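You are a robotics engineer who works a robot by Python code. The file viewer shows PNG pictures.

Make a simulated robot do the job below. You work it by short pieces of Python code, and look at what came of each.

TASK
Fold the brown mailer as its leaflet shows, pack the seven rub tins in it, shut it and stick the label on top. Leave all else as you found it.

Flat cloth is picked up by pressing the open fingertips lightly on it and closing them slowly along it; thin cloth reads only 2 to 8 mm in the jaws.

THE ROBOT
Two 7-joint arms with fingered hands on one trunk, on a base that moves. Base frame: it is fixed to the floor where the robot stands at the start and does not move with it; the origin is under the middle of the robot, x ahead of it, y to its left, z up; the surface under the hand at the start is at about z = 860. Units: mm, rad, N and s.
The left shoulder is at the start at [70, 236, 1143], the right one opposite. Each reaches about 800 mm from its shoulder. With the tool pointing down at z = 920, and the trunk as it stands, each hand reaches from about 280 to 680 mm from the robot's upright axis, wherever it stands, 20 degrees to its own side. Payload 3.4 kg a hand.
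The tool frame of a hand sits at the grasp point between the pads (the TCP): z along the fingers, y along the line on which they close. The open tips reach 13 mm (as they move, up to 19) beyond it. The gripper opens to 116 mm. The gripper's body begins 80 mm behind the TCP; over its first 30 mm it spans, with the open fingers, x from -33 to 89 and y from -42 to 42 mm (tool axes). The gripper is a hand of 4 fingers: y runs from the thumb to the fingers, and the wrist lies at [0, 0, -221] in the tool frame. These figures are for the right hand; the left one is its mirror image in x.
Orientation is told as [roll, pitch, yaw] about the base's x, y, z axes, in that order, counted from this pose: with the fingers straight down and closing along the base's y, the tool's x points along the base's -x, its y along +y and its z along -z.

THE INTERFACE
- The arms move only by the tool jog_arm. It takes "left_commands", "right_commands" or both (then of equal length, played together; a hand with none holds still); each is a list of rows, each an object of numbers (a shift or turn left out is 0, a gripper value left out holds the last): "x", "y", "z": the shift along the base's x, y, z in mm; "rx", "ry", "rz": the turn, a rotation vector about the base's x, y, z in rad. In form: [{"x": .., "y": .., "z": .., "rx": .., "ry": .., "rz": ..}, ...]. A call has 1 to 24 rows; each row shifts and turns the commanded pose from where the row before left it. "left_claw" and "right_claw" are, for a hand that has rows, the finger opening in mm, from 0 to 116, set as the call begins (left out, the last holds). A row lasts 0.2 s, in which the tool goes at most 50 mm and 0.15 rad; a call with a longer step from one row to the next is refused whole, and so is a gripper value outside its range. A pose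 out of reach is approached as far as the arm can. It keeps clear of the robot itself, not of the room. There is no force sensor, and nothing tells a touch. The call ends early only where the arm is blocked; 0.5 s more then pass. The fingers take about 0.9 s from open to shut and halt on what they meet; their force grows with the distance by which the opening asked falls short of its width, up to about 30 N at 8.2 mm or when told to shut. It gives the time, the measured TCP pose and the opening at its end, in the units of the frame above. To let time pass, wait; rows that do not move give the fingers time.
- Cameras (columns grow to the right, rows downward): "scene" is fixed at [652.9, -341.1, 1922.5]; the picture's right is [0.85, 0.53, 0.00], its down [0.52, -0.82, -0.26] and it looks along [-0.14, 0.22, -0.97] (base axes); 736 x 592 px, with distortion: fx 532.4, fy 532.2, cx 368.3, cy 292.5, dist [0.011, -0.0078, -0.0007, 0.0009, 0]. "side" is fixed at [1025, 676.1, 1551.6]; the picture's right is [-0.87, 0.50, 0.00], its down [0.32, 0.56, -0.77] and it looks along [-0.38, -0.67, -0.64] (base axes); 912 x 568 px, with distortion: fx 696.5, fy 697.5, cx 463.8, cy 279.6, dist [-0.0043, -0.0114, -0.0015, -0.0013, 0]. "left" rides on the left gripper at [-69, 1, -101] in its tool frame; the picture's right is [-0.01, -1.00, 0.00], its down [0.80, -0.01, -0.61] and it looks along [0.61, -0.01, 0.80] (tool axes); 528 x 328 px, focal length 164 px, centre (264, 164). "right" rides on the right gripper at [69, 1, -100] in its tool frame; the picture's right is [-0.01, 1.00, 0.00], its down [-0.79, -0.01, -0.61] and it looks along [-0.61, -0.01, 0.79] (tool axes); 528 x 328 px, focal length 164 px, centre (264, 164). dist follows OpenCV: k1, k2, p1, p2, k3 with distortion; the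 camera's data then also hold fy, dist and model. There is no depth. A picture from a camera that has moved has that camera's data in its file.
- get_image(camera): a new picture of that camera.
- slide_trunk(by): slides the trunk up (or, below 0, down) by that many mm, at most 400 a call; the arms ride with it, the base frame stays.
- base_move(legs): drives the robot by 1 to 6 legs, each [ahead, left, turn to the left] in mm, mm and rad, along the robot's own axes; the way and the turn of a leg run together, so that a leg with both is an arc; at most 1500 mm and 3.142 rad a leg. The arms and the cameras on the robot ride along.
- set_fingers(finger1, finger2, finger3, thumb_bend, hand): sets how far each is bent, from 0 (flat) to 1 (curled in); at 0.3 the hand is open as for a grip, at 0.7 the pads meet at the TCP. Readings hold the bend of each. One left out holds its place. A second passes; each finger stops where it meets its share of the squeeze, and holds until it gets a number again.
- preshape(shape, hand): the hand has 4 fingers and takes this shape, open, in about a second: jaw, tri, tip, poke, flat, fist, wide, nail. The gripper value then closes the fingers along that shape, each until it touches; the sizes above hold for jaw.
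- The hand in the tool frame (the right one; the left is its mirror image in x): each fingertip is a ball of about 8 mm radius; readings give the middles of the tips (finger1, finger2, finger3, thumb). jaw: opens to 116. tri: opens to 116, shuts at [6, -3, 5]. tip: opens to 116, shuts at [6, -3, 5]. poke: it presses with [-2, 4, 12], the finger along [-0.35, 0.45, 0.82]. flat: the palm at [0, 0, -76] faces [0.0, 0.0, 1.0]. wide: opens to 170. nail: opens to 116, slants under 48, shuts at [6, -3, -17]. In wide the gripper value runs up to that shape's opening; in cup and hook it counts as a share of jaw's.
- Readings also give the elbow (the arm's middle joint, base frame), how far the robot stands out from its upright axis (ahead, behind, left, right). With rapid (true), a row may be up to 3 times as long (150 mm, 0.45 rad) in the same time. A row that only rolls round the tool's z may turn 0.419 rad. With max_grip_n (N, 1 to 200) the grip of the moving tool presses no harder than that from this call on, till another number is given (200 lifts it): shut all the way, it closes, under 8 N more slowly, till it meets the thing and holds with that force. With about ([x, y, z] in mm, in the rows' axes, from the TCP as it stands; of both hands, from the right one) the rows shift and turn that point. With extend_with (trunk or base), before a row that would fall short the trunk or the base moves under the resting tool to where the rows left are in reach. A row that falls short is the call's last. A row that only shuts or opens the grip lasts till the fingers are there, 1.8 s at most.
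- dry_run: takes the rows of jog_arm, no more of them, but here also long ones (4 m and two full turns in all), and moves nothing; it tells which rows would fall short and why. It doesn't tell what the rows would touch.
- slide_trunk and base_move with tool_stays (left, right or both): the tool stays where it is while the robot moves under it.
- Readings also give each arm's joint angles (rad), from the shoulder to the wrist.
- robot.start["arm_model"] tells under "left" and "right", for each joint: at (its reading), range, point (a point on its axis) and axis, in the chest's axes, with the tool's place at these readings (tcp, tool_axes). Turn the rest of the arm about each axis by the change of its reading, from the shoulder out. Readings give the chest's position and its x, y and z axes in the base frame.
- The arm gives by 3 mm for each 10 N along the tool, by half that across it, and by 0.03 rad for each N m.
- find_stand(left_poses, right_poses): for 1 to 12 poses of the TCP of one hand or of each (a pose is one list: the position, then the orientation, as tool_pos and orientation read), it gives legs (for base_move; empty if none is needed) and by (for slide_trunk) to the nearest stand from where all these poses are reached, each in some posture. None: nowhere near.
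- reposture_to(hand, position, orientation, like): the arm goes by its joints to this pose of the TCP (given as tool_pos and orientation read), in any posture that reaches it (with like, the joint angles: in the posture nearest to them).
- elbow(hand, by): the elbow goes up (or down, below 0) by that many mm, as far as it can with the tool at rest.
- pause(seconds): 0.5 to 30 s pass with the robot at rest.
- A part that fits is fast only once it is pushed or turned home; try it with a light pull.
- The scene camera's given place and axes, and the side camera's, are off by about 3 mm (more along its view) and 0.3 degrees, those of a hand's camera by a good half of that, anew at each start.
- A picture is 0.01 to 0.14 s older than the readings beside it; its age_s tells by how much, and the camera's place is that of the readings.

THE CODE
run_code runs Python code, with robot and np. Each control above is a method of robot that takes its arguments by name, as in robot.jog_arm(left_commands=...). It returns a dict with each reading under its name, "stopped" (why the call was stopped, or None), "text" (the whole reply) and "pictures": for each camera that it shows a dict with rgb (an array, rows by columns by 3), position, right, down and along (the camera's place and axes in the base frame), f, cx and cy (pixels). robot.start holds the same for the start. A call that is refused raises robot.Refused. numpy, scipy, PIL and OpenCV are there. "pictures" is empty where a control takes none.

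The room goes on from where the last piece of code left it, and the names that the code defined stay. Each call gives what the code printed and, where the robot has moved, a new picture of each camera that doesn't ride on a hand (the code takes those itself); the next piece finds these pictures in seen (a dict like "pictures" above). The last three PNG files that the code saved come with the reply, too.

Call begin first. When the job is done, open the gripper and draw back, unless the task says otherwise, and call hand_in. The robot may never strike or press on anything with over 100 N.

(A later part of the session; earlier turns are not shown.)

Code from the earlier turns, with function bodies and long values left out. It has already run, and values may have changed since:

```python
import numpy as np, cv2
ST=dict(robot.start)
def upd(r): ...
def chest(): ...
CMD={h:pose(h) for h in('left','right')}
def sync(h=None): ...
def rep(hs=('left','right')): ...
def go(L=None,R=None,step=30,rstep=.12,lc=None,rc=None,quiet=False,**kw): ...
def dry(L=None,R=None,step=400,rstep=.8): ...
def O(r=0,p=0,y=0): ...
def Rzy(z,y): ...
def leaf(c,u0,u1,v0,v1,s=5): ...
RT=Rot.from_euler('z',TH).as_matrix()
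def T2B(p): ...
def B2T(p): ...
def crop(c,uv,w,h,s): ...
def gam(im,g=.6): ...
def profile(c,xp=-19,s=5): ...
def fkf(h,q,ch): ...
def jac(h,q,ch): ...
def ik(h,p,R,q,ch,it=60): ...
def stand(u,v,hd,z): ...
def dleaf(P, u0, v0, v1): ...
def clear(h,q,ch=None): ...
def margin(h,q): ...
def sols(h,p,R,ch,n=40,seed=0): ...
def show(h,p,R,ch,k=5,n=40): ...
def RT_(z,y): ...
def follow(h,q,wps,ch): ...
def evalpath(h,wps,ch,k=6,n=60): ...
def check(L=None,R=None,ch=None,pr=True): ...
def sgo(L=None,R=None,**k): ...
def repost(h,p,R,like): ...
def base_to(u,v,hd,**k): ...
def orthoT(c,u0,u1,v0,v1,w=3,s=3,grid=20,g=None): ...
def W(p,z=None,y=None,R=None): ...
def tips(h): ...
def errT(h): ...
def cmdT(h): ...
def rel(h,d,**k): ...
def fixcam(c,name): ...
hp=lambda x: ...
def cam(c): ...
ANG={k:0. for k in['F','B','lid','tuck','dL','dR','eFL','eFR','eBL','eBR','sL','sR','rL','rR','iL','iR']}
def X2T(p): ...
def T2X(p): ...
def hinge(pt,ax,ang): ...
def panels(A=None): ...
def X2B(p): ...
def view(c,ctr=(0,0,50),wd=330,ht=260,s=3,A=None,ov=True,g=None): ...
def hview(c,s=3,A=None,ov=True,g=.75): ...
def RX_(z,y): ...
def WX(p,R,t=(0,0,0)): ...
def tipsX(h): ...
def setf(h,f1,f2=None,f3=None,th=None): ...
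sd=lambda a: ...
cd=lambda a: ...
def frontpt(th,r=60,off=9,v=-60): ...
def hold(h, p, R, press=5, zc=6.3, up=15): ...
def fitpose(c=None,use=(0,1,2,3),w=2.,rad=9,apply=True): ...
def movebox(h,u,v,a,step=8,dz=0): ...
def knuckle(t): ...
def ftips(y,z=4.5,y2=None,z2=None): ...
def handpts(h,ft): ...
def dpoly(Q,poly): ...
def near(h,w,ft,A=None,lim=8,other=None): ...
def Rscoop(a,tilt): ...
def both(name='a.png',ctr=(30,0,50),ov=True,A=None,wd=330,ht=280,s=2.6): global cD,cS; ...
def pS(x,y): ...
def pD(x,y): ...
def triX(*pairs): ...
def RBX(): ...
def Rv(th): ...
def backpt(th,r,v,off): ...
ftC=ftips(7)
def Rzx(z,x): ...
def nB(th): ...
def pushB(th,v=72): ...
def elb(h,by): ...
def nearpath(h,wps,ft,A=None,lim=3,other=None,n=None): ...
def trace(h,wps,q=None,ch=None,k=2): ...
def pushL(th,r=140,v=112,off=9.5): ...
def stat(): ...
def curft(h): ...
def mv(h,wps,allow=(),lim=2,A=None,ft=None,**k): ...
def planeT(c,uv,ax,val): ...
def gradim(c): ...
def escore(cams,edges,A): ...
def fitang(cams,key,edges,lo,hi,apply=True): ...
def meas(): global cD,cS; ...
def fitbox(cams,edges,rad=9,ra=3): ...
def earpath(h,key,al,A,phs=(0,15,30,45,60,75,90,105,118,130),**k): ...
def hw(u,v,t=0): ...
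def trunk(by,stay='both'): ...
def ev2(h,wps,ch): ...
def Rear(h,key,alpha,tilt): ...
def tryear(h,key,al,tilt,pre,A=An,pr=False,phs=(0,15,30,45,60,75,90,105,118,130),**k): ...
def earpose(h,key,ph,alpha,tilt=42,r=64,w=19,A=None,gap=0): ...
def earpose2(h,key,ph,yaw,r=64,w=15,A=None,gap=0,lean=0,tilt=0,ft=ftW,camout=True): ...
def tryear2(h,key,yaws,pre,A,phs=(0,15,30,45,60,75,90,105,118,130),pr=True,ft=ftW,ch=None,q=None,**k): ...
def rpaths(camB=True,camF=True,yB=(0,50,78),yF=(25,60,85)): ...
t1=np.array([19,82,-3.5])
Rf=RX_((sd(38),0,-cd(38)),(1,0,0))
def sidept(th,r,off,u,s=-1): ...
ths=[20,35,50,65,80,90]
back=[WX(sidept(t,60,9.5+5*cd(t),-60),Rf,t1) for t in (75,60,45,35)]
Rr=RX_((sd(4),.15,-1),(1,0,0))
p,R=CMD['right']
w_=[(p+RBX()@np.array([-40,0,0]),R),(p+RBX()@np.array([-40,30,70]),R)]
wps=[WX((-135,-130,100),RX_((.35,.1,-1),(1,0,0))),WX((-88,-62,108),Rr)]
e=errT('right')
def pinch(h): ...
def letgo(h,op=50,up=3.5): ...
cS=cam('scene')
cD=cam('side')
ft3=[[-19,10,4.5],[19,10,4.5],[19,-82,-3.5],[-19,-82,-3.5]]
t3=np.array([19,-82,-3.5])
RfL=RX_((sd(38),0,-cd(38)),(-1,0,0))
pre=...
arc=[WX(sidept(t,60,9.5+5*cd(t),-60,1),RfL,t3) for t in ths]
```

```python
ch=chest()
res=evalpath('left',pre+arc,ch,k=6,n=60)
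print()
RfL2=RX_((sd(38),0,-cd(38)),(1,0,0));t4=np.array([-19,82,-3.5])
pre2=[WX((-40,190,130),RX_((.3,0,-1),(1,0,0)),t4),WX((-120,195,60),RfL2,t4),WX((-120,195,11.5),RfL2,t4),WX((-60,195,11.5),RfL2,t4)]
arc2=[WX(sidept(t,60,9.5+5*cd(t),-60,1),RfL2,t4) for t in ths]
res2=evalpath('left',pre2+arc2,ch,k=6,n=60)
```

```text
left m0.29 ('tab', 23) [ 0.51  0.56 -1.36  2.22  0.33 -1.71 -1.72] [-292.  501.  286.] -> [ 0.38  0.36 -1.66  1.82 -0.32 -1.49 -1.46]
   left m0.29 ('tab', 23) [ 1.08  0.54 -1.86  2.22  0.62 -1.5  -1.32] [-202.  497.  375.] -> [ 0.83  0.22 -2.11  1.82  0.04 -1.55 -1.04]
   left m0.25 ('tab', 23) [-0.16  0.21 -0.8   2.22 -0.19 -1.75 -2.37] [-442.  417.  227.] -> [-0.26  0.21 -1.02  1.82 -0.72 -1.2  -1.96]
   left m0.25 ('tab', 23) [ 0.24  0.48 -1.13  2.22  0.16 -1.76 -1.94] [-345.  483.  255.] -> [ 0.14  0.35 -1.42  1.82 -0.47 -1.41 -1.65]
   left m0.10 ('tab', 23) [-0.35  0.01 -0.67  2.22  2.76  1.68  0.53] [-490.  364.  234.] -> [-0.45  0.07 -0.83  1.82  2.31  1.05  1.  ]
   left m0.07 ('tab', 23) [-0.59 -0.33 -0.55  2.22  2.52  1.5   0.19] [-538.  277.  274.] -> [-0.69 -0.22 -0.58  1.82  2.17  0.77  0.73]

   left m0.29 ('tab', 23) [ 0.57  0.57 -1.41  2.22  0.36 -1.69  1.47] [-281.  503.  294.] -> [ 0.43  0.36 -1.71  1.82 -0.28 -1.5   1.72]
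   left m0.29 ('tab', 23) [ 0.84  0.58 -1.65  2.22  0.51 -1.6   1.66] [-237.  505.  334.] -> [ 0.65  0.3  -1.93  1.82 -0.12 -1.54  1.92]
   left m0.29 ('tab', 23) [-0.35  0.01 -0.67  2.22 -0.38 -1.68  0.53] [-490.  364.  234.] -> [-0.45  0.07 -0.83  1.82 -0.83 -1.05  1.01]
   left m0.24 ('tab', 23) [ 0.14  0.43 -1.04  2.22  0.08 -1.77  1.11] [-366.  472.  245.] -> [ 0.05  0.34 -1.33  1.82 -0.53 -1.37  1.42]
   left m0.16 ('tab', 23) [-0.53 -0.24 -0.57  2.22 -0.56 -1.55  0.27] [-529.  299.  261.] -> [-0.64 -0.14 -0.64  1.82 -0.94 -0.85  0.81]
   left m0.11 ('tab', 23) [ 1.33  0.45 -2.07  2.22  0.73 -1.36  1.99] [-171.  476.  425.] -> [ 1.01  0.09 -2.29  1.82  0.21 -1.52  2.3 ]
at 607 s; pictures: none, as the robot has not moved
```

```python
q0=np.array(ST['left_joint angles'])
for yaw,lean in [(-15,33),(-25,33),(-35,33),(-25,38)]:
    dh=np.array([cd(yaw),sd(yaw),0]);Rt=RX_(dh*sd(lean)+[0,0,-cd(lean)],-dh)
    P_=[WX((-120,210,60),Rt,t3),WX((-120,210,11.5),Rt,t3),WX((-60,195,11.5),Rt,t3)]+[WX(sidept(t,60,9.5+5*cd(t),-60,1),Rt,t3) for t in ths]
    out=[]
    for q in sols('left',*P_[0],ch,40):
        if q[5]<0 or q[4]>0:continue
        o=follow('left',q,P_[1:],ch)
        if all(x[1] for x in o):out.append((round(min(margin('left',x[0]) for x in o),2),np.round(q,2).tolist()))
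    print(yaw,lean,sorted(out)[-2:],near('left',P_[2],ft3,lim=6)[-2:])
def sweep(h,q0,q1,ch,n=9):
    for f in np.linspace(0,1,n):
        q=q0*(1-f)+np.array(q1)*f;P,R,pts,_=fkf(h,q,ch);print('   ',np.round(B2T(P)),np.round(RT.T@R[:,2],1),'wrist',np.round(B2T(pts[5])),clear(h,q,ch))
w=W((-130,215,150),R=RX_((.3,0,-1),(-1,0,0)))
qa=follow('left',q0,[w],ch)[-1][0];qb=qa.copy();qb[4]+=np.pi;qb[5]*=-1;qb[6]-=np.pi
print(np.round(qa,2),np.round(qb,2));sweep('left',qa,qb,ch)
```

```text
-15 33 [] ['iL-dist3 5', 'table-tip2 4']
-25 33 [] ['iL-dist3 5', 'table-tip2 4']
-35 33 [] ['iL-dist3 5', 'table-tip0 -53']
-25 38 [] ['iL-dist3 5', 'table-tip0 -59']
[ 1.37  0.59 -1.89  2.22 -2.26  1.39  1.76] [ 1.37  0.59 -1.89  2.22  0.88 -1.39 -1.38]
    [-130.  215.  150.] [ 0.3 -0.  -1. ] wrist [-194.  215.  362.] ('leaf', 142)
    [-221.  152.  152.] [-0.1 -0.3 -1. ] wrist [-194.  215.  362.] ('leaf', 174)
    [-278.   88.  202.] [-0.4 -0.6 -0.7] wrist [-194.  215.  362.] ('leaf', 192)
    [-276.   33.  268.] [-0.4 -0.8 -0.4] wrist [-193.  215.  362.] ('leaf', 192)
    [-222.    1.  312.] [-0.1 -1.  -0.2] wrist [-193.  215.  362.] ('leaf', 192)
    [-145.    6.  307.] [ 0.2 -0.9 -0.2] wrist [-193.  215.  362.] ('leaf', 192)
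    [-89.  50. 258.] [ 0.5 -0.7 -0.5] wrist [-193.  215.  362.] ('leaf', 192)
    [-83. 125. 193.] [ 0.5 -0.4 -0.8] wrist [-193.  215.  362.] ('leaf', 155)
    [-130.  215.  150.] [ 0.3 -0.  -1. ] wrist [-193.  215.  362.] ('leaf', 142)
at 607 s; pictures: none, as the robot has not moved
```

```python
for q in ([1.0,1.2,-1.9,1.9,-2.2,.15,1.7],[.7,1.1,-1.6,1.8,-2.2,.15,1.7],[.5,1.2,-1.5,1.8,-2.2,.15,1.7],[.8,1.3,-1.8,1.9,-2.2,.15,1.7]):
    q=np.array(q);P,R,pts,_=fkf('left',q,ch);print(q,np.round(B2T(P)),np.round(RT.T@R[:,2],2),'wrist',np.round(B2T(pts[5])),'elb',np.round(B2T(pts[3])),clear('left',q,ch))
qa=np.array([.5,1.2,-1.5,1.8,-2.2,.15,1.7]);qb=qa+[0,0,0,0,np.pi,-.3,-np.pi]
sweep('left',q0,qa,ch,6);print();sweep('left',qa,qb,ch,5);print()
qc=np.array([ 0.24,0.48,-1.13,2.22,0.16,-1.76,-1.94]);sweep('left',qb,qc,ch,7)
```

```text
[ 1.    1.2  -1.9   1.9  -2.2   0.15  1.7 ] [-87. 337.  50.] [ 0.38 -0.54 -0.75] wrist [-171.  456.  216.] elb [-317.  625.  424.] ('leaf', -8)
[ 0.7   1.1  -1.6   1.8  -2.2   0.15  1.7 ] [-77. 310.  29.] [ 0.41 -0.57 -0.71] wrist [-167.  436.  187.] elb [-321.  610.  384.] ('leaf', -26)
[ 0.5   1.2  -1.5   1.8  -2.2   0.15  1.7 ] [-127.  368.   -8.] [ 0.37 -0.49 -0.79] wrist [-209.  476.  166.] elb [-355.  624.  389.] ('leaf', -2)
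[ 0.8   1.3  -1.8   1.9  -2.2   0.15  1.7 ] [-134.  384.   17.] [ 0.35 -0.47 -0.81] wrist [-211.  489.  196.] elb [-350.  636.  424.] ('leaf', 16)
    [-158.  111.  111.] [ 0.1 -0.2 -1. ] wrist [-173.  144.  329.] ('tab', 142)
    [-148.  125.   82.] [ 0.  -0.3 -0.9] wrist [-151.  196.  291.] ('tab', 109)
    [-134.  158.   53.] [ 0.  -0.5 -0.9] wrist [-144.  258.  250.] ('tab', 76)
    [-123.  212.   25.] [ 0.1 -0.5 -0.8] wrist [-152.  327.  212.] ('tab', 44)
    [-119.  284.    3.] [ 0.3 -0.5 -0.8] wrist [-175.  401.  182.] ('leaf', 0)
    [-127.  368.   -8.] [ 0.4 -0.5 -0.8] wrist [-209.  476.  166.] ('leaf', -2)

    [-127.  368.   -8.] [ 0.4 -0.5 -0.8] wrist [-209.  476.  166.] ('leaf', -2)
    [-123.  349.    7.] [ 0.4 -0.6 -0.7] wrist [-209.  476.  166.] ('leaf', 1)
    [-108.  351.   14.] [ 0.5 -0.6 -0.7] wrist [-209.  476.  166.] ('leaf', -5)
    [-106.  365.    5.] [ 0.5 -0.5 -0.7] wrist [-209.  476.  166.] ('leaf', -9)
    [-127.  368.   -8.] [ 0.4 -0.5 -0.8] wrist [-209.  476.  166.] ('leaf', -2)

    [-127.  368.   -8.] [ 0.4 -0.5 -0.8] wrist [-209.  476.  166.] ('leaf', -2)
    [-157.  309.  -17.] [ 0.2 -0.5 -0.9] wrist [-209.  413.  172.] ('tab', 4)
    [-178.  265.  -13.] [ 0.2 -0.4 -0.9] wrist [-213.  354.  187.] ('tab', 15)
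    [-189.  232.    2.] [ 0.1 -0.3 -0.9] wrist [-220.  302.  210.] ('tab', 35)
    [-190.  210.   27.] [ 0.2 -0.2 -1. ] wrist [-229.  259.  240.] ('tab', 62)
    [-186.  200.   62.] [ 0.2 -0.1 -1. ] wrist [-238.  225.  276.] ('tab', 96)
    [-184.  200.  102.] [ 0.3 -0.  -1. ] wrist [-246.  200.  314.] ('tab', 135)
at 607 s; pictures: none, as the robot has not moved
```

```python
rng=np.random.default_rng(1);best=[]
for _ in range(4000):
    q=np.array([rng.uniform(.6,1.8),rng.uniform(.4,1.5),rng.uniform(-2.3,-1.2),rng.uniform(1.7,2.35),-2.1,0,1.7])
    P,R,pts,_=fkf('left',q,ch);p=B2T(P)
    if -170<p[0]<-80 and 170<p[1]<240 and 190<p[2]<260: best.append((clear('left',q,ch)[1],-np.abs(q-q0)[:4].sum(),q,p))
best.sort(key=lambda b:-(min(b[0],70)+40*b[1]))
qa=best[0][2].copy();qa[5]=.1;print(np.round(qa,2));qb=qa+[0,0,0,0,np.pi*.85,-.2,-np.pi*.85]
sweep('left',q0,qa,ch,6);print();sweep('left',qa,qb,ch,5);print()
qc=np.array([1.08,0.54,-1.86,2.22,0.62,-1.5,-1.32]);sweep('left',qb,qc,ch,7)
```

```text
[ 1.2   1.18 -1.88  2.25 -2.1   0.1   1.7 ]
    [-158.  111.  111.] [ 0.1 -0.2 -1. ] wrist [-173.  144.  329.] ('tab', 142)
    [-150.  122.  110.] [ 0.  -0.3 -0.9] wrist [-160.  194.  320.] ('tab', 138)
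    [-140.  135.  121.] [ 0.1 -0.5 -0.9] wrist [-155.  243.  314.] ('leaf', 135)
    [-130.  150.  141.] [ 0.1 -0.6 -0.8] wrist [-156.  290.  311.] ('leaf', 121)
    [-119.  169.  171.] [ 0.2 -0.7 -0.6] wrist [-165.  334.  311.] ('leaf', 114)
    [-109.  193.  209.] [ 0.3 -0.8 -0.5] wrist [-179.  375.  314.] ('leaf', 109)

    [-109.  193.  209.] [ 0.3 -0.8 -0.5] wrist [-179.  375.  314.] ('leaf', 109)
    [-113.  185.  222.] [ 0.3 -0.9 -0.4] wrist [-179.  375.  314.] ('leaf', 115)
    [-105.  184.  229.] [ 0.3 -0.9 -0.4] wrist [-179.  375.  314.] ('leaf', 114)
    [-97. 190. 225.] [ 0.4 -0.8 -0.4] wrist [-179.  375.  314.] ('leaf', 108)
    [-99. 196. 211.] [ 0.4 -0.8 -0.5] wrist [-179.  375.  314.] ('leaf', 105)

    [-99. 196. 211.] [ 0.4 -0.8 -0.5] wrist [-179.  375.  314.] ('leaf', 105)
    [-110.  186.  174.] [ 0.3 -0.7 -0.6] wrist [-183.  345.  310.] ('leaf', 111)
    [-125.  182.  143.] [ 0.3 -0.6 -0.7] wrist [-190.  314.  308.] ('leaf', 116)
    [-140.  182.  120.] [ 0.3 -0.5 -0.8] wrist [-200.  285.  307.] ('leaf', 124)
    [-156.  186.  105.] [ 0.3 -0.3 -0.9] wrist [-213.  255.  307.] ('tab', 130)
    [-170.  193.   99.] [ 0.3 -0.2 -1. ] wrist [-228.  227.  310.] ('tab', 129)
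    [-183.  201.  102.] [ 0.3  0.  -1. ] wrist [-246.  201.  314.] ('tab', 135)
at 607 s; pictures: none, as the robot has not moved
```

```python
def repq(h,q):
    P,R,_,_=fkf(h,np.array(q,float),chest());repost(h,P,R,q)
mv('left',[(CMD['left'][0]+RT@np.array([0,15,25]),None)],lc=0)
repq('left',qa)
qb[5]=-.12
repq('left',qb)
```

```text
left p [ 368.7 -141.2  995.7] o [-0.063, 0.15, 1.462] err [ 1.3 -0.8  0. ] [-0.001  0.003 -0.003] open 27.6 q [ 1.26  0.39 -1.77  2.   -2.05  1.27  1.69] elb [ 391.  193. 1272.]
left p [ 422.1  -76.2 1068.2] o [0.276, 1.057, 2.147] err [0. 0. 0.] [0. 0. 0.] open 0.0 q [ 1.22  1.19 -1.9   2.26 -2.19  0.09  1.79] elb [ 274.  373. 1305.]
left p [ 432.2  -69.  1068.1] o [0.235, 1.059, 2.163] err [0. 0. 0.] [0. 0. 0.] open 0.0 q [ 1.2   1.19 -1.88  2.25 -2.62  0.11  2.21] elb [ 274.  372. 1308.]
at 613 s; pictures: scene, side
```

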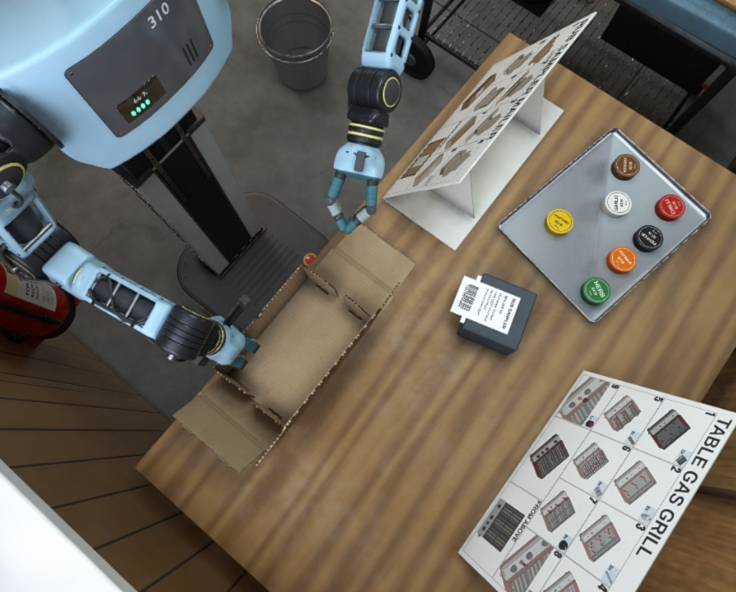

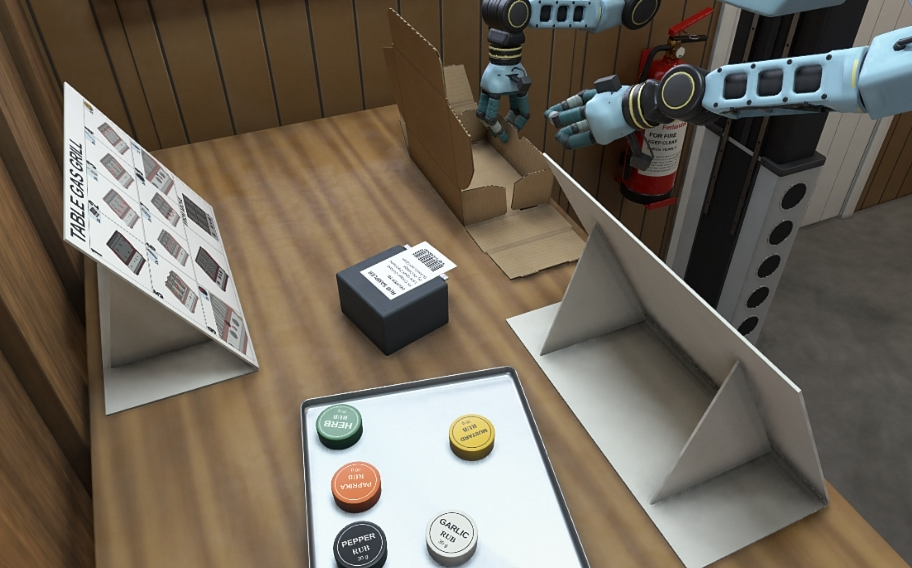

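```python
q0=np.array(ST['left_joint angles']);qb=np.array([1.17,1.05,-1.88,2.25,.6,-.55,-1.1])
sweep('left',q0,qb,ch,7)
repq('left',qb)
```

```text
[-101.  200.  207.] [ 0.4 -0.8 -0.5] wrist [-182.  377.  312.] ('leaf', 103)
    [-113.  178.  227.] [ 0.3 -0.9 -0.4] wrist [-182.  370.  312.] ('leaf', 120)
    [-103.  167.  247.] [ 0.4 -0.9 -0.3] wrist [-183.  364.  311.] ('leaf', 125)
    [-81. 170. 249.] [ 0.5 -0.8 -0.3] wrist [-184.  357.  310.] ('leaf', 119)
    [-65. 184. 226.] [ 0.5 -0.7 -0.4] wrist [-185.  350.  309.] ('leaf', 104)
    [-73. 200. 184.] [ 0.5 -0.6 -0.6] wrist [-186.  343.  309.] ('leaf', 94)
    [-116.  209.  142.] [ 0.3 -0.6 -0.8] wrist [-188.  336.  308.] ('leaf', 99)
left p [ 414.7  -57.9 1002.1] o [-0.062, 0.721, 1.892] err [0. 0. 0.] [0. 0. 0.] open 0.0 q [ 1.17  1.06 -1.88  2.26  0.58 -0.55 -1.09] elb [ 299.  351. 1290.]
at 617 s; pictures: scene, side
```

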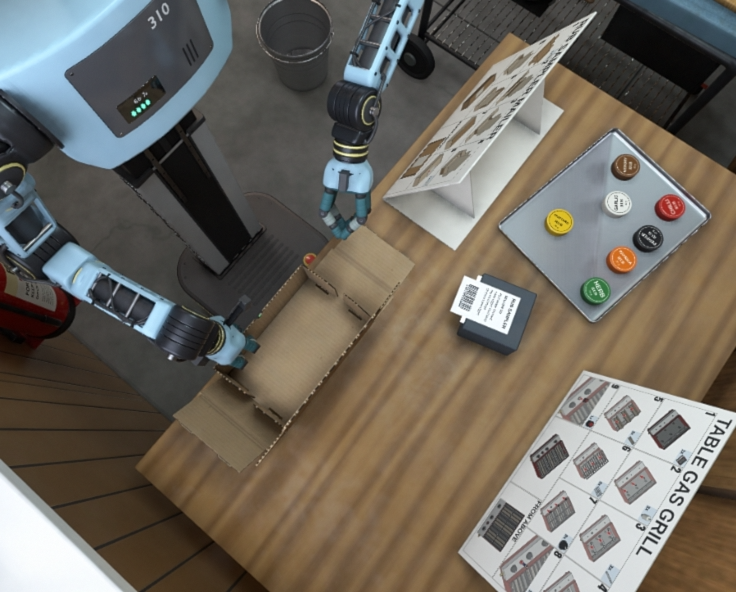

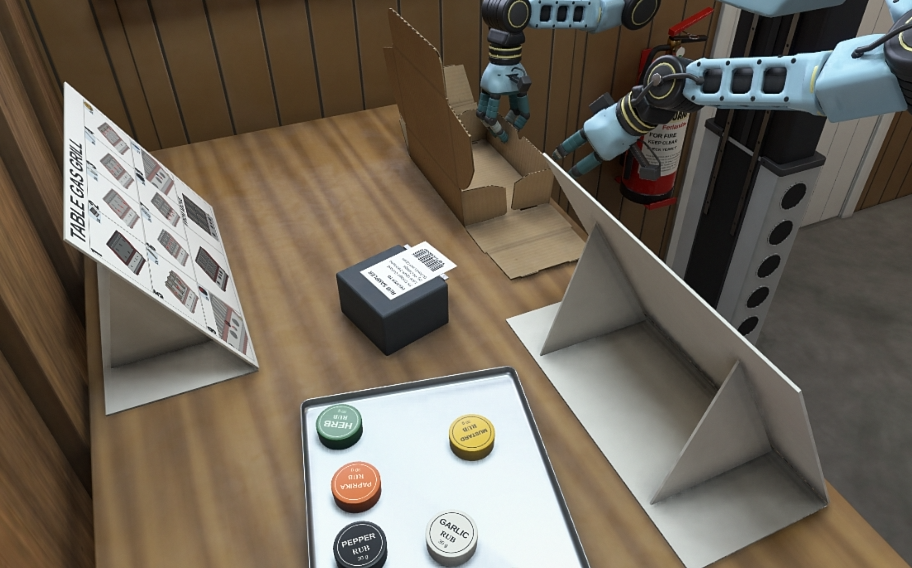

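```python
mv('left',[WX((-120,210,105),RX_((.3,-.1,-1),(-1,0,0)))])
elb('left',-110)
print(setf('left',.68,.68,.12,.12))
trace('left',pre[1:]+arc,k=4)
mv('left',pre[1:3],step=25);print(np.round(tipsX('left'),1),clear('left',np.array(ST['left_joint angles'])))
Rh=(CMD['right'][0]+[0,0,-6],CMD['right'][1])
rel('right',(1.5,0,27),step=5)
both('a.png',(0,60,50),wd=330,ht=280,s=2.6)
```

```text
left p [349.6 -60.9 966.7] o [-0.286, 0.1, 1.461] err [ 1.2 -1.9  1.7] [ 0.     0.004 -0.003] open 0.0 q [ 1.25  0.59 -2.    2.28  0.63 -1.31 -1.21] elb [ 372.  246. 1270.]
left elbowT [-300.  523.  300.] [ 0.5   0.66 -1.34  2.28  0.37 -1.58 -1.71] ('tab', 139)
[[-19.   11.6   3.9]
 [ 19.5  11.1   3.8]
 [ 18.9 -78.1  -1.5]
 [-18.9 -82.8  -4.2]]
    [ 0.45  0.65 -1.43  2.27  0.18 -1.55 -1.65] True ('tab', 123) [-312.  524.  291.]
    [ 0.27  0.55 -1.73  1.98 -0.47 -1.5  -1.39] True ('tab', 98) [-357.  500.  260.]
    [ 0.31  0.5  -1.69  1.76 -0.42 -1.33 -1.35] True ('tab', 43) [-344.  485.  256.]
    [ 0.35  0.47 -1.65  1.82 -0.35 -1.39 -1.42] True ('tab', 36) [-332.  480.  258.]
    [ 0.36  0.36 -1.64  1.81 -0.33 -1.48 -1.47] True ('tab', 51) [-326.  449.  250.]
left p [287.  -50.5 817.9] o [-0.661, -0.003, 1.462] err [ 0.2 -2.2 -0.4] [ 0.003  0.002 -0.001] open 78.7 q [ 0.25  0.5  -1.74  1.78 -0.5  -1.39 -1.31] elb [ 203.  240. 1112.]
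[[-188.7  230.9  -52.2]
 [-188.5  192.4  -52. ]
 [-119.9  192.6   11. ]
 [-120.2  229.9   11.7]] ('tab', 83)
right p [ 355.3 -337.9  936.1] o [0.064, 0.15, -1.675] err [-1.8 -0.8 -0.9] [0.002 0.005 0.001] open 0.0 q [-0.25  0.24 -0.06  2.14  0.36 -1.77  0.22] elb [  39. -388. 1095.]
at 627 s; pictures: scene, side, a.png
```

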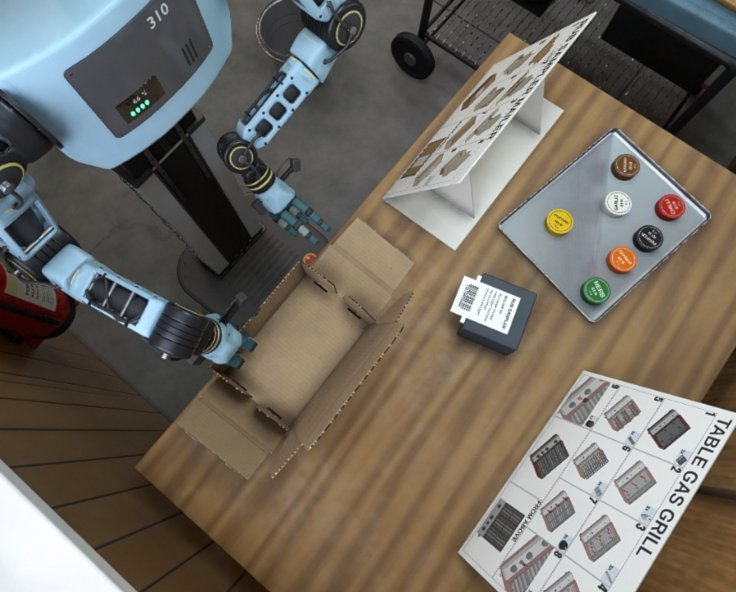

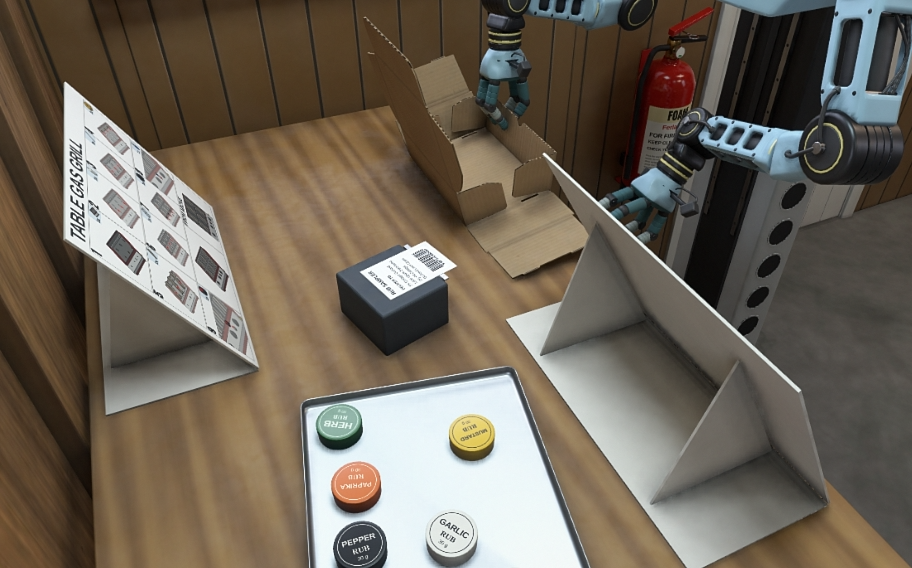

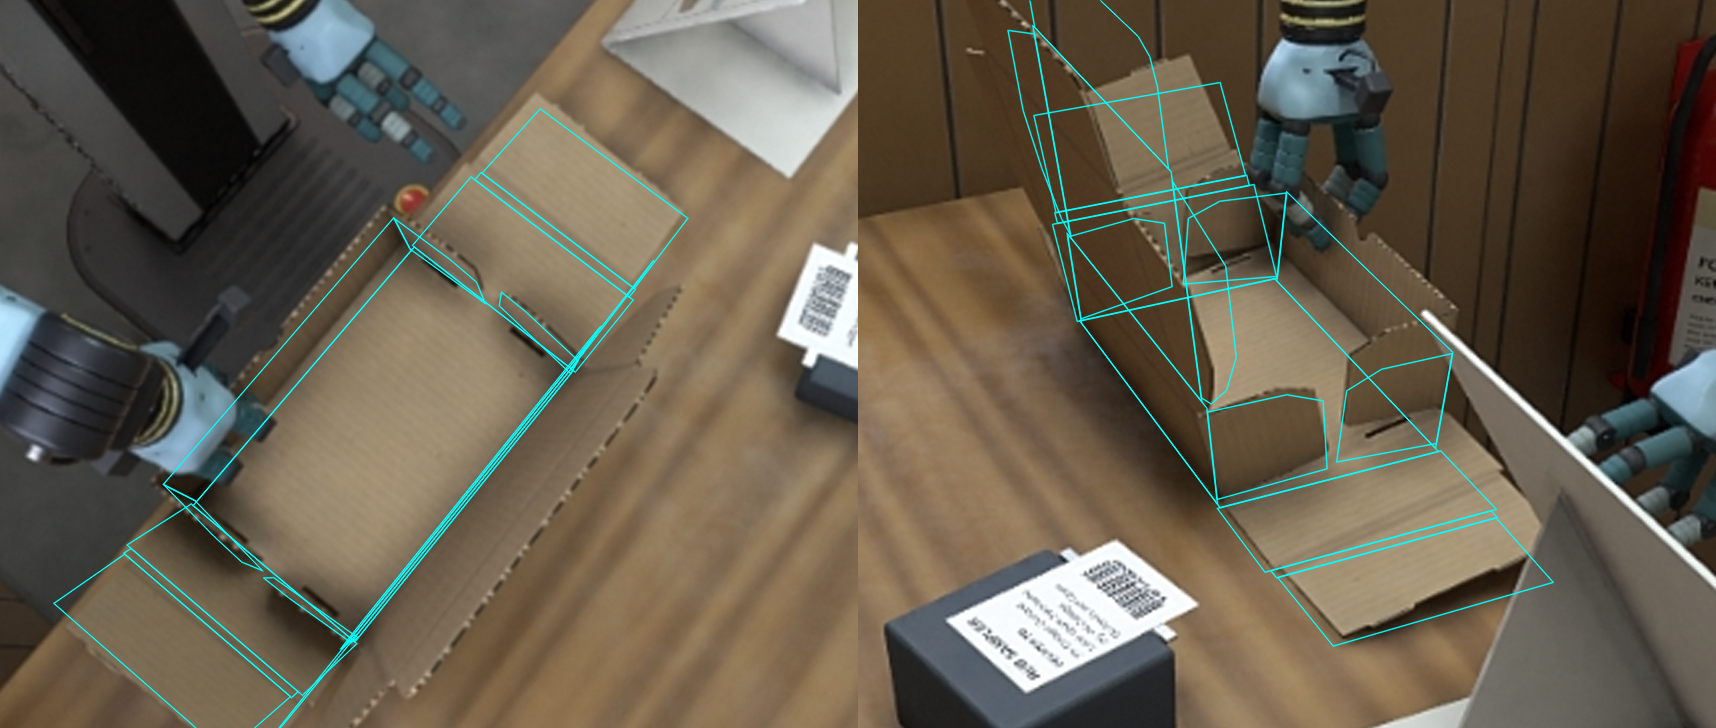

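```python
sgo(L=[WX((-60,195,12),RfL,t3)],step=12);print(np.round(tipsX('left'),1))
sgo(R=[Rh],L=[WX((-60,194,16),RfL,t3)],step=5)
sgo(L=arc[:3],step=7)
both('a.png',(0,60,50),A={'sL':52},wd=300,ht=260,s=2.8)
```

```text
left p [348.2 -55.3 818. ] o [-0.657, -0.003, 1.462] err [ 1.8 -0.5 -0.8] [ 0.004  0.006 -0.001] open 78.7 q [ 0.34  0.5  -1.66  1.74 -0.38 -1.3  -1.39] elb [ 226.  236. 1120.]
[[-127.4  232.7  -52.1]
 [-127.1  194.2  -51.8]
 [ -58.3  194.4   10.8]
 [ -58.6  231.7   11.6]]
left p [346.2 -54.8 821.2] o [-0.657, -0.003, 1.462] err [-0.1  1.  -1.6] [ 0.004  0.006 -0.001] open 78.7 q [ 0.34  0.5  -1.66  1.75 -0.37 -1.31 -1.39] elb [ 226.  236. 1120.]
right p [ 354.7 -336.2  907.7] o [0.072, 0.155, -1.675] err [-0.9  0.7  3.7] [ 0.006 -0.004  0.   ] open 0.3 q [-0.28  0.23 -0.07  2.06  0.35 -1.66  0.2 ] elb [  32. -385. 1095.]
left p [345.5 -70.3 844.1] o [-0.657, -0.001, 1.464] err [ 0.8  0.1 -1.9] [0.002 0.006 0.001] open 78.7 q [ 0.35  0.48 -1.64  1.82 -0.35 -1.38 -1.44] elb [ 229.  229. 1118.]
at 632 s; pictures: scene, side, a.png
```

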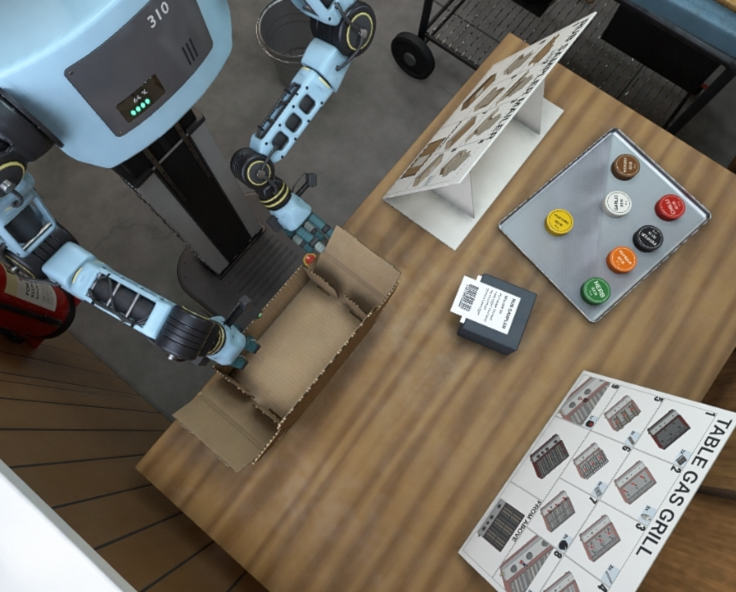

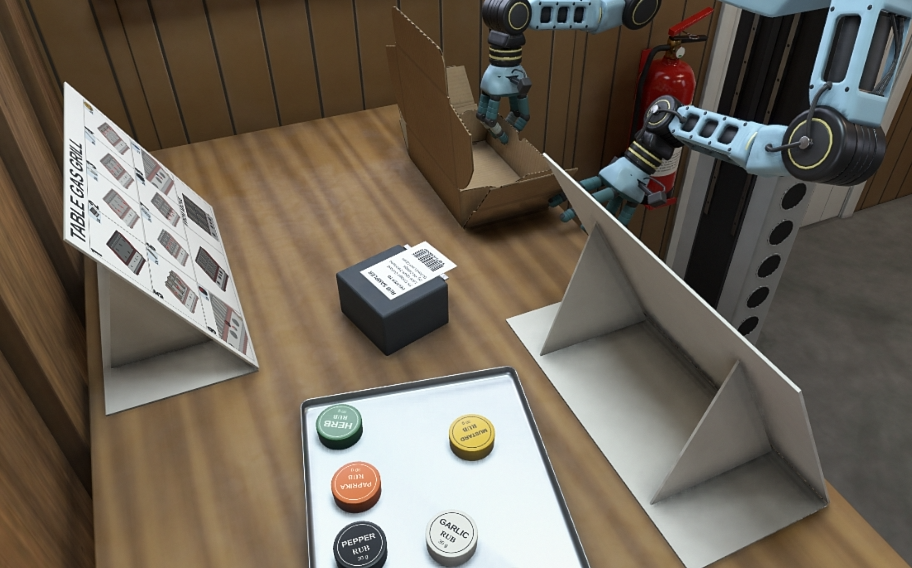

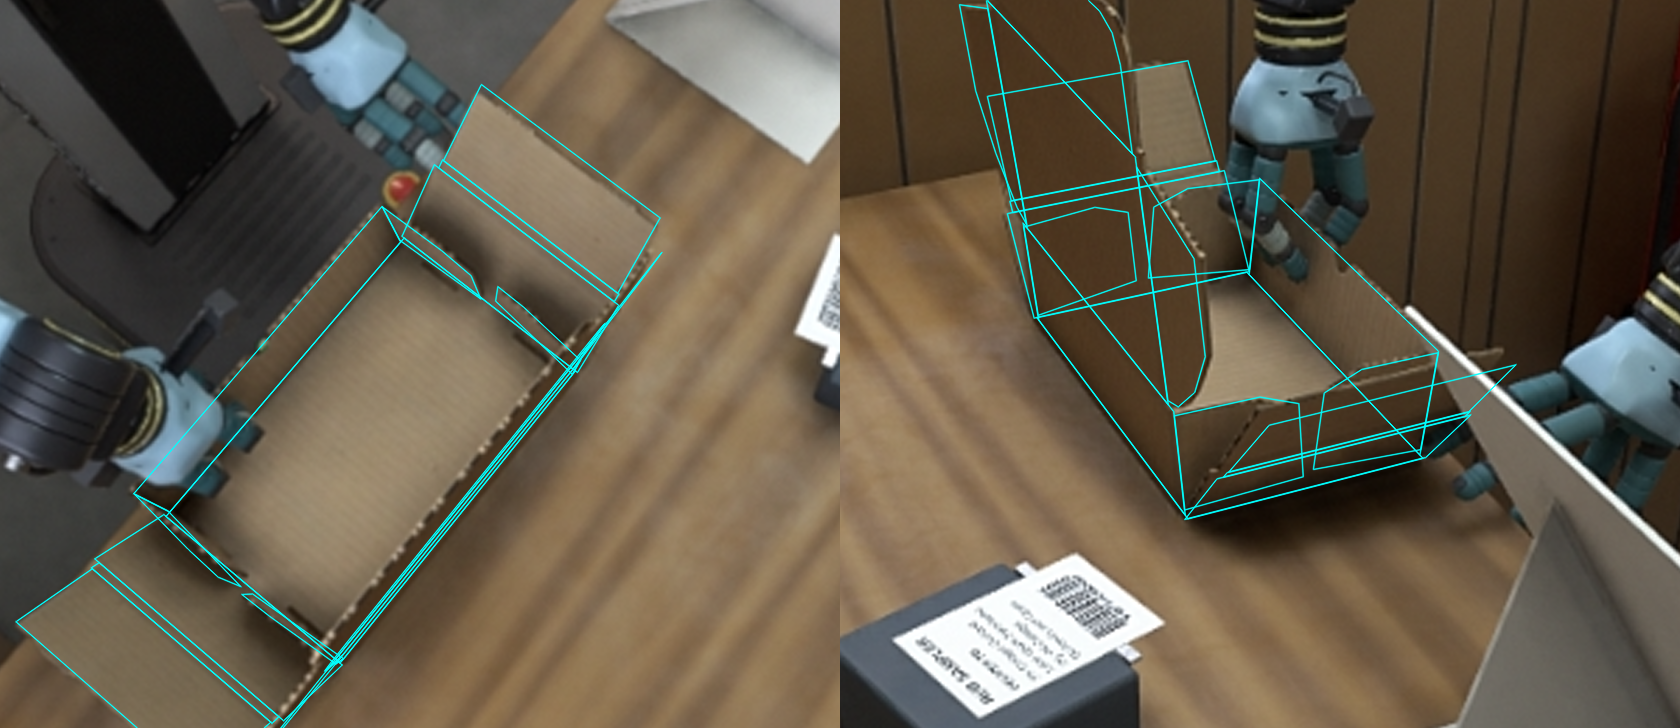

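```python
sgo(L=arc[3:5]+[WX(sidept(88.5,60,9.5,-60,1),RfL,t3)],step=6);print(np.round(tipsX('left'),1))
both('b.png',(0,60,50),A={'sL':89},wd=300,ht=260,s=2.8)
back=[WX(sidept(t,60,9.5+5*cd(t),-60,1),RfL,t3) for t in (75,60,45,35)]
sgo(L=back,step=10)
cS=cam('scene');cD=cam('side');ANG['sL']=52
print(fitang([cS,cD],'sL',[('iL',0),('iL',1),('iL',2),('sL',0),('sL',2)],35,80))
both('a.png',(0,60,50),wd=300,ht=260,s=2.8)
```

```text
left p [ 340.7 -107.2  868.9] o [-0.655, 0.001, 1.465] err [-0.1  0.2  0.9] [-0.     0.008  0.002] open 78.7 q [ 0.35  0.37 -1.62  1.82 -0.33 -1.48 -1.48] elb [ 232.  202. 1108.]
[[-129.4  180.3   -1.3]
 [-129.   141.8   -0.9]
 [ -60.9  142.1   62.3]
 [ -60.4  179.7   62.3]]
left p [347.4 -63.5 831.1] o [-0.659, -0.002, 1.462] err [ 1.7 -1.7 -0.4] [ 0.002  0.004 -0.001] open 78.7 q [ 0.34  0.48 -1.65  1.78 -0.37 -1.33 -1.41] elb [ 228.  234. 1117.]
(52.0, 1.82)
at 637 s; pictures: scene, side, b.png, a.png
```

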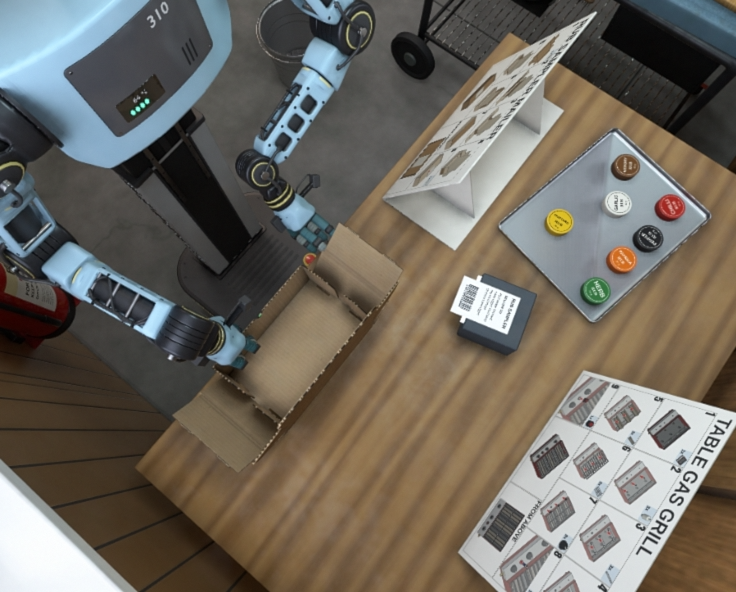

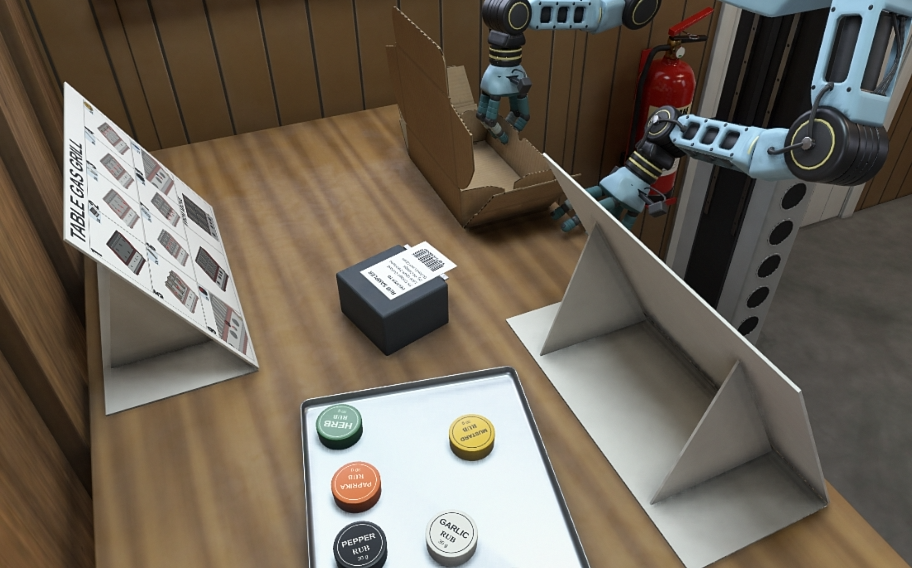

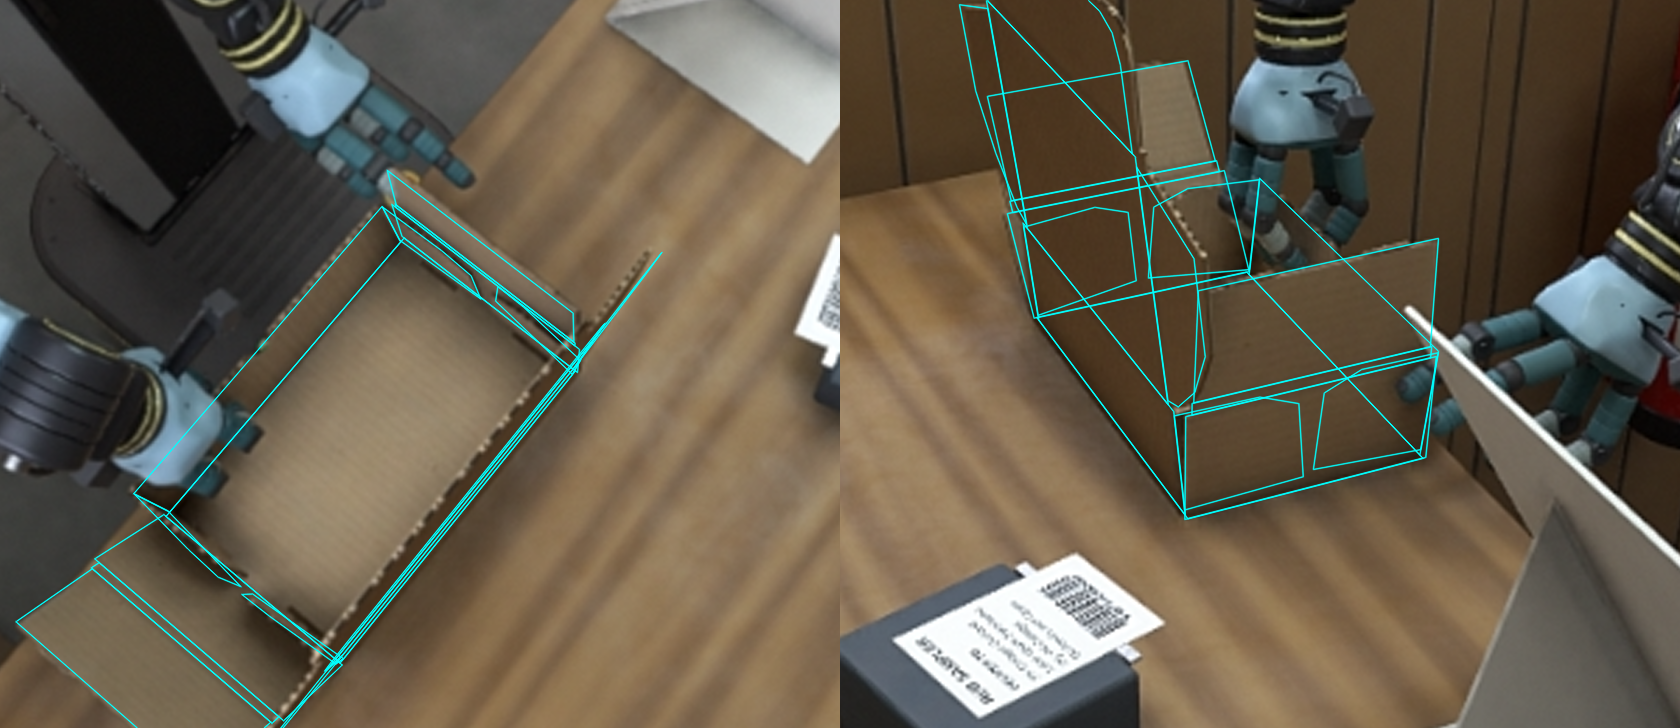

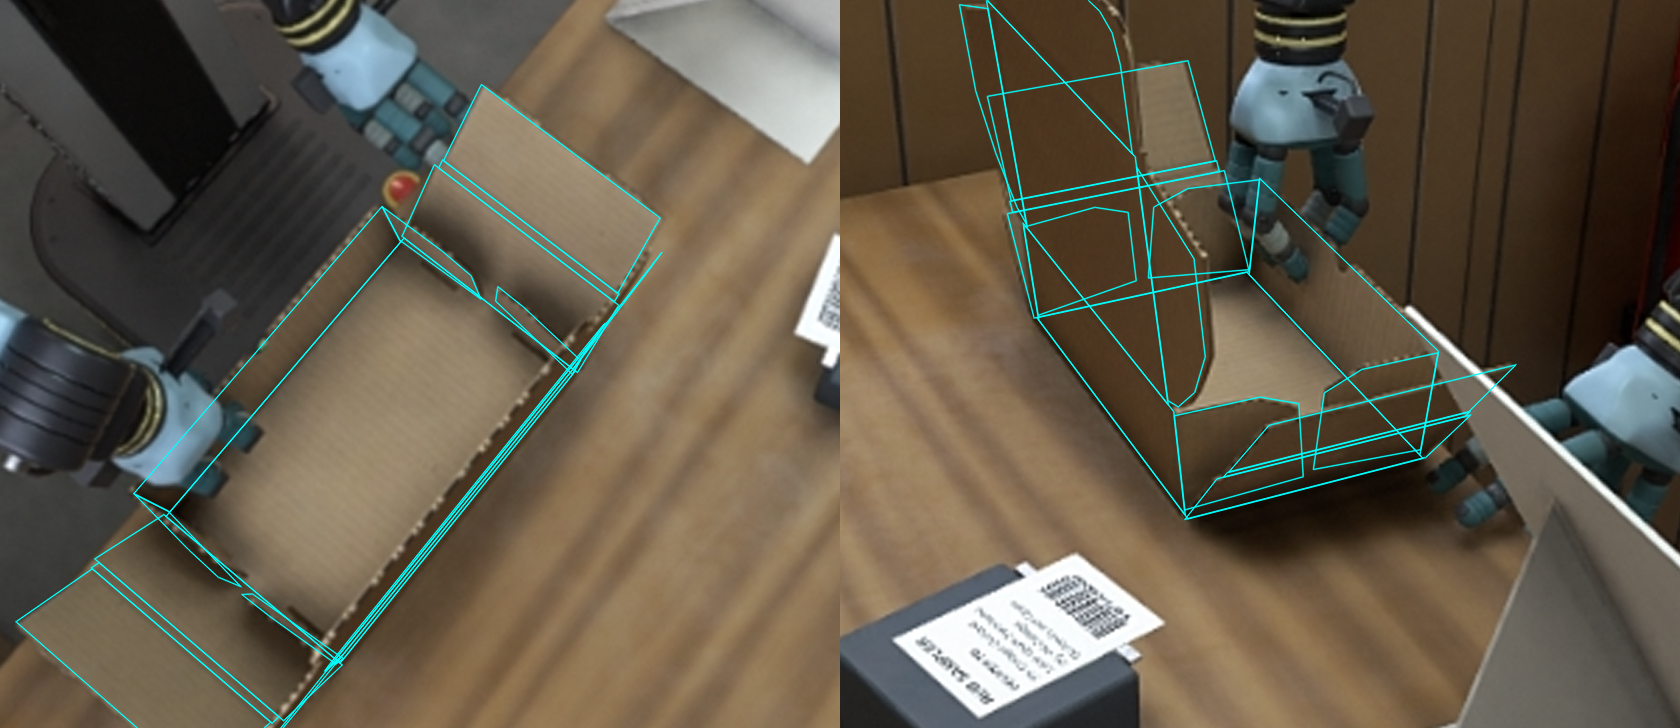

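```python
p,R=CMD['left']
mv('left',[(p+RBX()@np.array([-42,0,0]),R),(p+RBX()@np.array([-45,15,75]),R)],allow=('iL','sL','rL'))
go(L=[(None,None)],lc=58,quiet=True);upd(robot.pause(seconds=.9));print(ST['left_fingertips'])
rel('right',(0,0,4),quiet=True,step=3)
movebox('right',-62,-68,0,step=10)
rel('right',(0,0,-5),step=2)
cS=cam('scene');cD=cam('side');fitpose(cS)
def Rroll(h,tau):
    s=1 if h=='left' else -1
    return RBX()@Rzx((0,-s*sd(tau),-cd(tau)),(s,0,0))
def rollA(s,sa,rho):
    n='L' if s>0 else 'R';return {'s'+n:sa,'r'+n:rho/2,'i'+n:rho/2}
def rolltip(s,sa,rho,r,off=9):
    a=sa;p=np.array([131+74*cd(a),1.5+74*sd(a)]);a+=rho/2;p+=8*np.array([cd(a),sd(a)]);a+=rho/2
    p+=r*np.array([cd(a),sd(a)])+off*np.array([sd(a),-cd(a)]);return np.array([0,s*p[0],p[1]])
def rollpose(h,sa,rho,r,tau,hy=37,off=9,u=-3):
    s=1 if h=='left' else -1
    return WX(rolltip(s,sa,rho,r,off)+[u,0,0],Rroll(h,tau),(0,hy,5))
CF=[(52,0,48,38),(65,8,48,38),(78,20,48,36),(89,32,47,34),(90,50,46,28),(90,70,46,20),(90,90,48,10),(90,110,51,3),(90,128,54,3)]
ft58=ftips(37,5)
for c in CF:
    w=rollpose('left',*c);print(c,np.round(T2X(B2T(w[0]))),np.round(T2X(B2T(w[0]+w[1]@[0,-37,5]))),near('left',w,ft58,rollA(1,*c[:2]),lim=8,other=(CMD['right'],ftC)))
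w0=rollpose('left',52,0,48,38,off=32)
pre=[WX((-120,290,100),Rroll('left',25)),w0]
nearpath('left',pre,ft58,lim=6)
trace('left',pre+[rollpose('left',*c) for c in CF],k=3)
```

```text
left p [303.9 -44.  905. ] o [-0.659, -0.002, 1.462] err [ 1.4 -1.9 -1.5] [ 0.002  0.004 -0.001] open 78.7 q [ 0.31  0.61 -1.69  2.14 -0.41 -1.56 -1.47] elb [ 222.  266. 1132.]
[[-19.3, 37.0, 3.6], [18.9, 35.6, 3.6], [19.8, -37.0, 4.2], [-19.1, -37.0, 4.7]]
right p [ 350.  -395.2  906.5] o [0.068, 0.152, -1.671] err [-2.4  1.7 -1.5] [0.003 0.001 0.002] open 0.2 q [-0.29  0.31  0.07  2.02  0.47 -1.65  0.09] elb [  27. -409. 1106.]
right p [ 349.8 -395.6  906.2] o [0.069, 0.15, -1.672] err [-2.6  1.3  3.2] [ 0.001 -0.     0.001] open 0.3 q [-0.29  0.31  0.07  2.02  0.47 -1.65  0.09] elb [  27. -408. 1105.]
slot 0 [-0.5  0.5] 0.78; slot 1 [-9.  2.] 0.59; slot 2 [-9.  0.] 0.18; slot 3 [-9.  -0.5] 0.55; no fit
(52, 0, 48, 38) [ -3. 250.  80.] [ -3. 276.  53.] ['iL-dist0 -7', 'iL-tip1 -0']
(65, 8, 48, 38) [ -3. 220. 100.] [ -3. 246.  74.] ['iL-tip0 -0', 'iL-dist1 0']
(78, 20, 48, 36) [ -3. 182. 113.] [ -3. 209.  87.] ['iL-tip1 -0', 'iL-dist1 4']
(89, 32, 47, 34) [ -3. 147. 112.] [ -3. 175.  87.] ['iL-tip1 -0', 'iL-dist1 7']
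(90, 50, 46, 28) [ -3. 133. 106.] [ -3. 164.  84.] ['iL-tip1 -0']
(90, 70, 46, 20) [ -3. 123.  98.] [ -3. 156.  81.] ['iL-tip0 -0']
(90, 90, 48, 10) [ -3. 115.  89.] [ -3. 150.  77.] ['iL-tip0 0']
(90, 110, 51, 3) [ -3. 111.  74.] [ -3. 147.  67.] ['eBL-tip3 5', 'sL-tip3 7', 'iL-tip1 -0']
(90, 128, 54, 3) [ -3. 113.  56.] [ -3. 150.  49.] ['eBL-tip3 7', 'iL-tip1 -0']
near left {}
    [ 0.3   0.61 -1.63  2.16 -0.35 -1.57 -1.43] True ('tab', 108) [-350.  515.  270.]
    [ 0.27  0.62 -1.47  2.2  -0.15 -1.58 -1.31] True ('tab', 109) [-354.  517.  270.]
    [ 0.24  0.63 -1.3   2.23  0.06 -1.57 -1.19] True ('tab', 111) [-357.  520.  271.]
    [ 0.2   0.64 -1.13  2.24  0.27 -1.55 -1.07] True ('tab', 114) [-362.  524.  272.]
    [ 0.15  0.65 -0.96  2.23  0.47 -1.51 -0.94] True ('tab', 118) [-369.  528.  273.]
    [ 0.09  0.66 -0.8   2.21  0.65 -1.47 -0.83] True ('tab', 122) [-379.  533.  274.]
    [ 0.03  0.66 -0.65  2.18  0.82 -1.41 -0.71] True ('leaf', 114) [-391.  536.  274.]
    [ 0.16  0.55 -0.62  1.86  0.99 -1.3  -0.94] True ('leaf', 58) [-358.  509.  264.]
    [ 0.29  0.42 -0.62  1.64  1.07 -1.27 -1.05] True ('leaf', 22) [-325.  477.  260.]
    [ 0.36  0.32 -0.69  1.66  0.97 -1.32 -0.9 ] True ('leaf', 67) [-307.  450.  259.]
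    [ 0.44  0.18 -0.79  1.58  0.85 -1.34 -0.79] True ('leaf', 111) [-286.  410.  262.]
    [ 0.54  0.07 -0.89  1.47  0.72 -1.43 -0.67] True ('tab', 127) [-265.  378.  273.]
    [ 0.66 -0.09 -1.01  1.25  0.6  -1.55 -0.58] True ('tab', 119) [-244.  332.  295.]
    [ 0.69 -0.19 -1.07  1.03  0.54 -1.51 -0.58] True ('tab', 88) [-242.  303.  306.]
    [ 0.69 -0.19 -1.07  1.03  0.54 -1.51 -0.58] True ('tab', 88) [-242.  303.  306.]
at 645 s; pictures: scene, side
```

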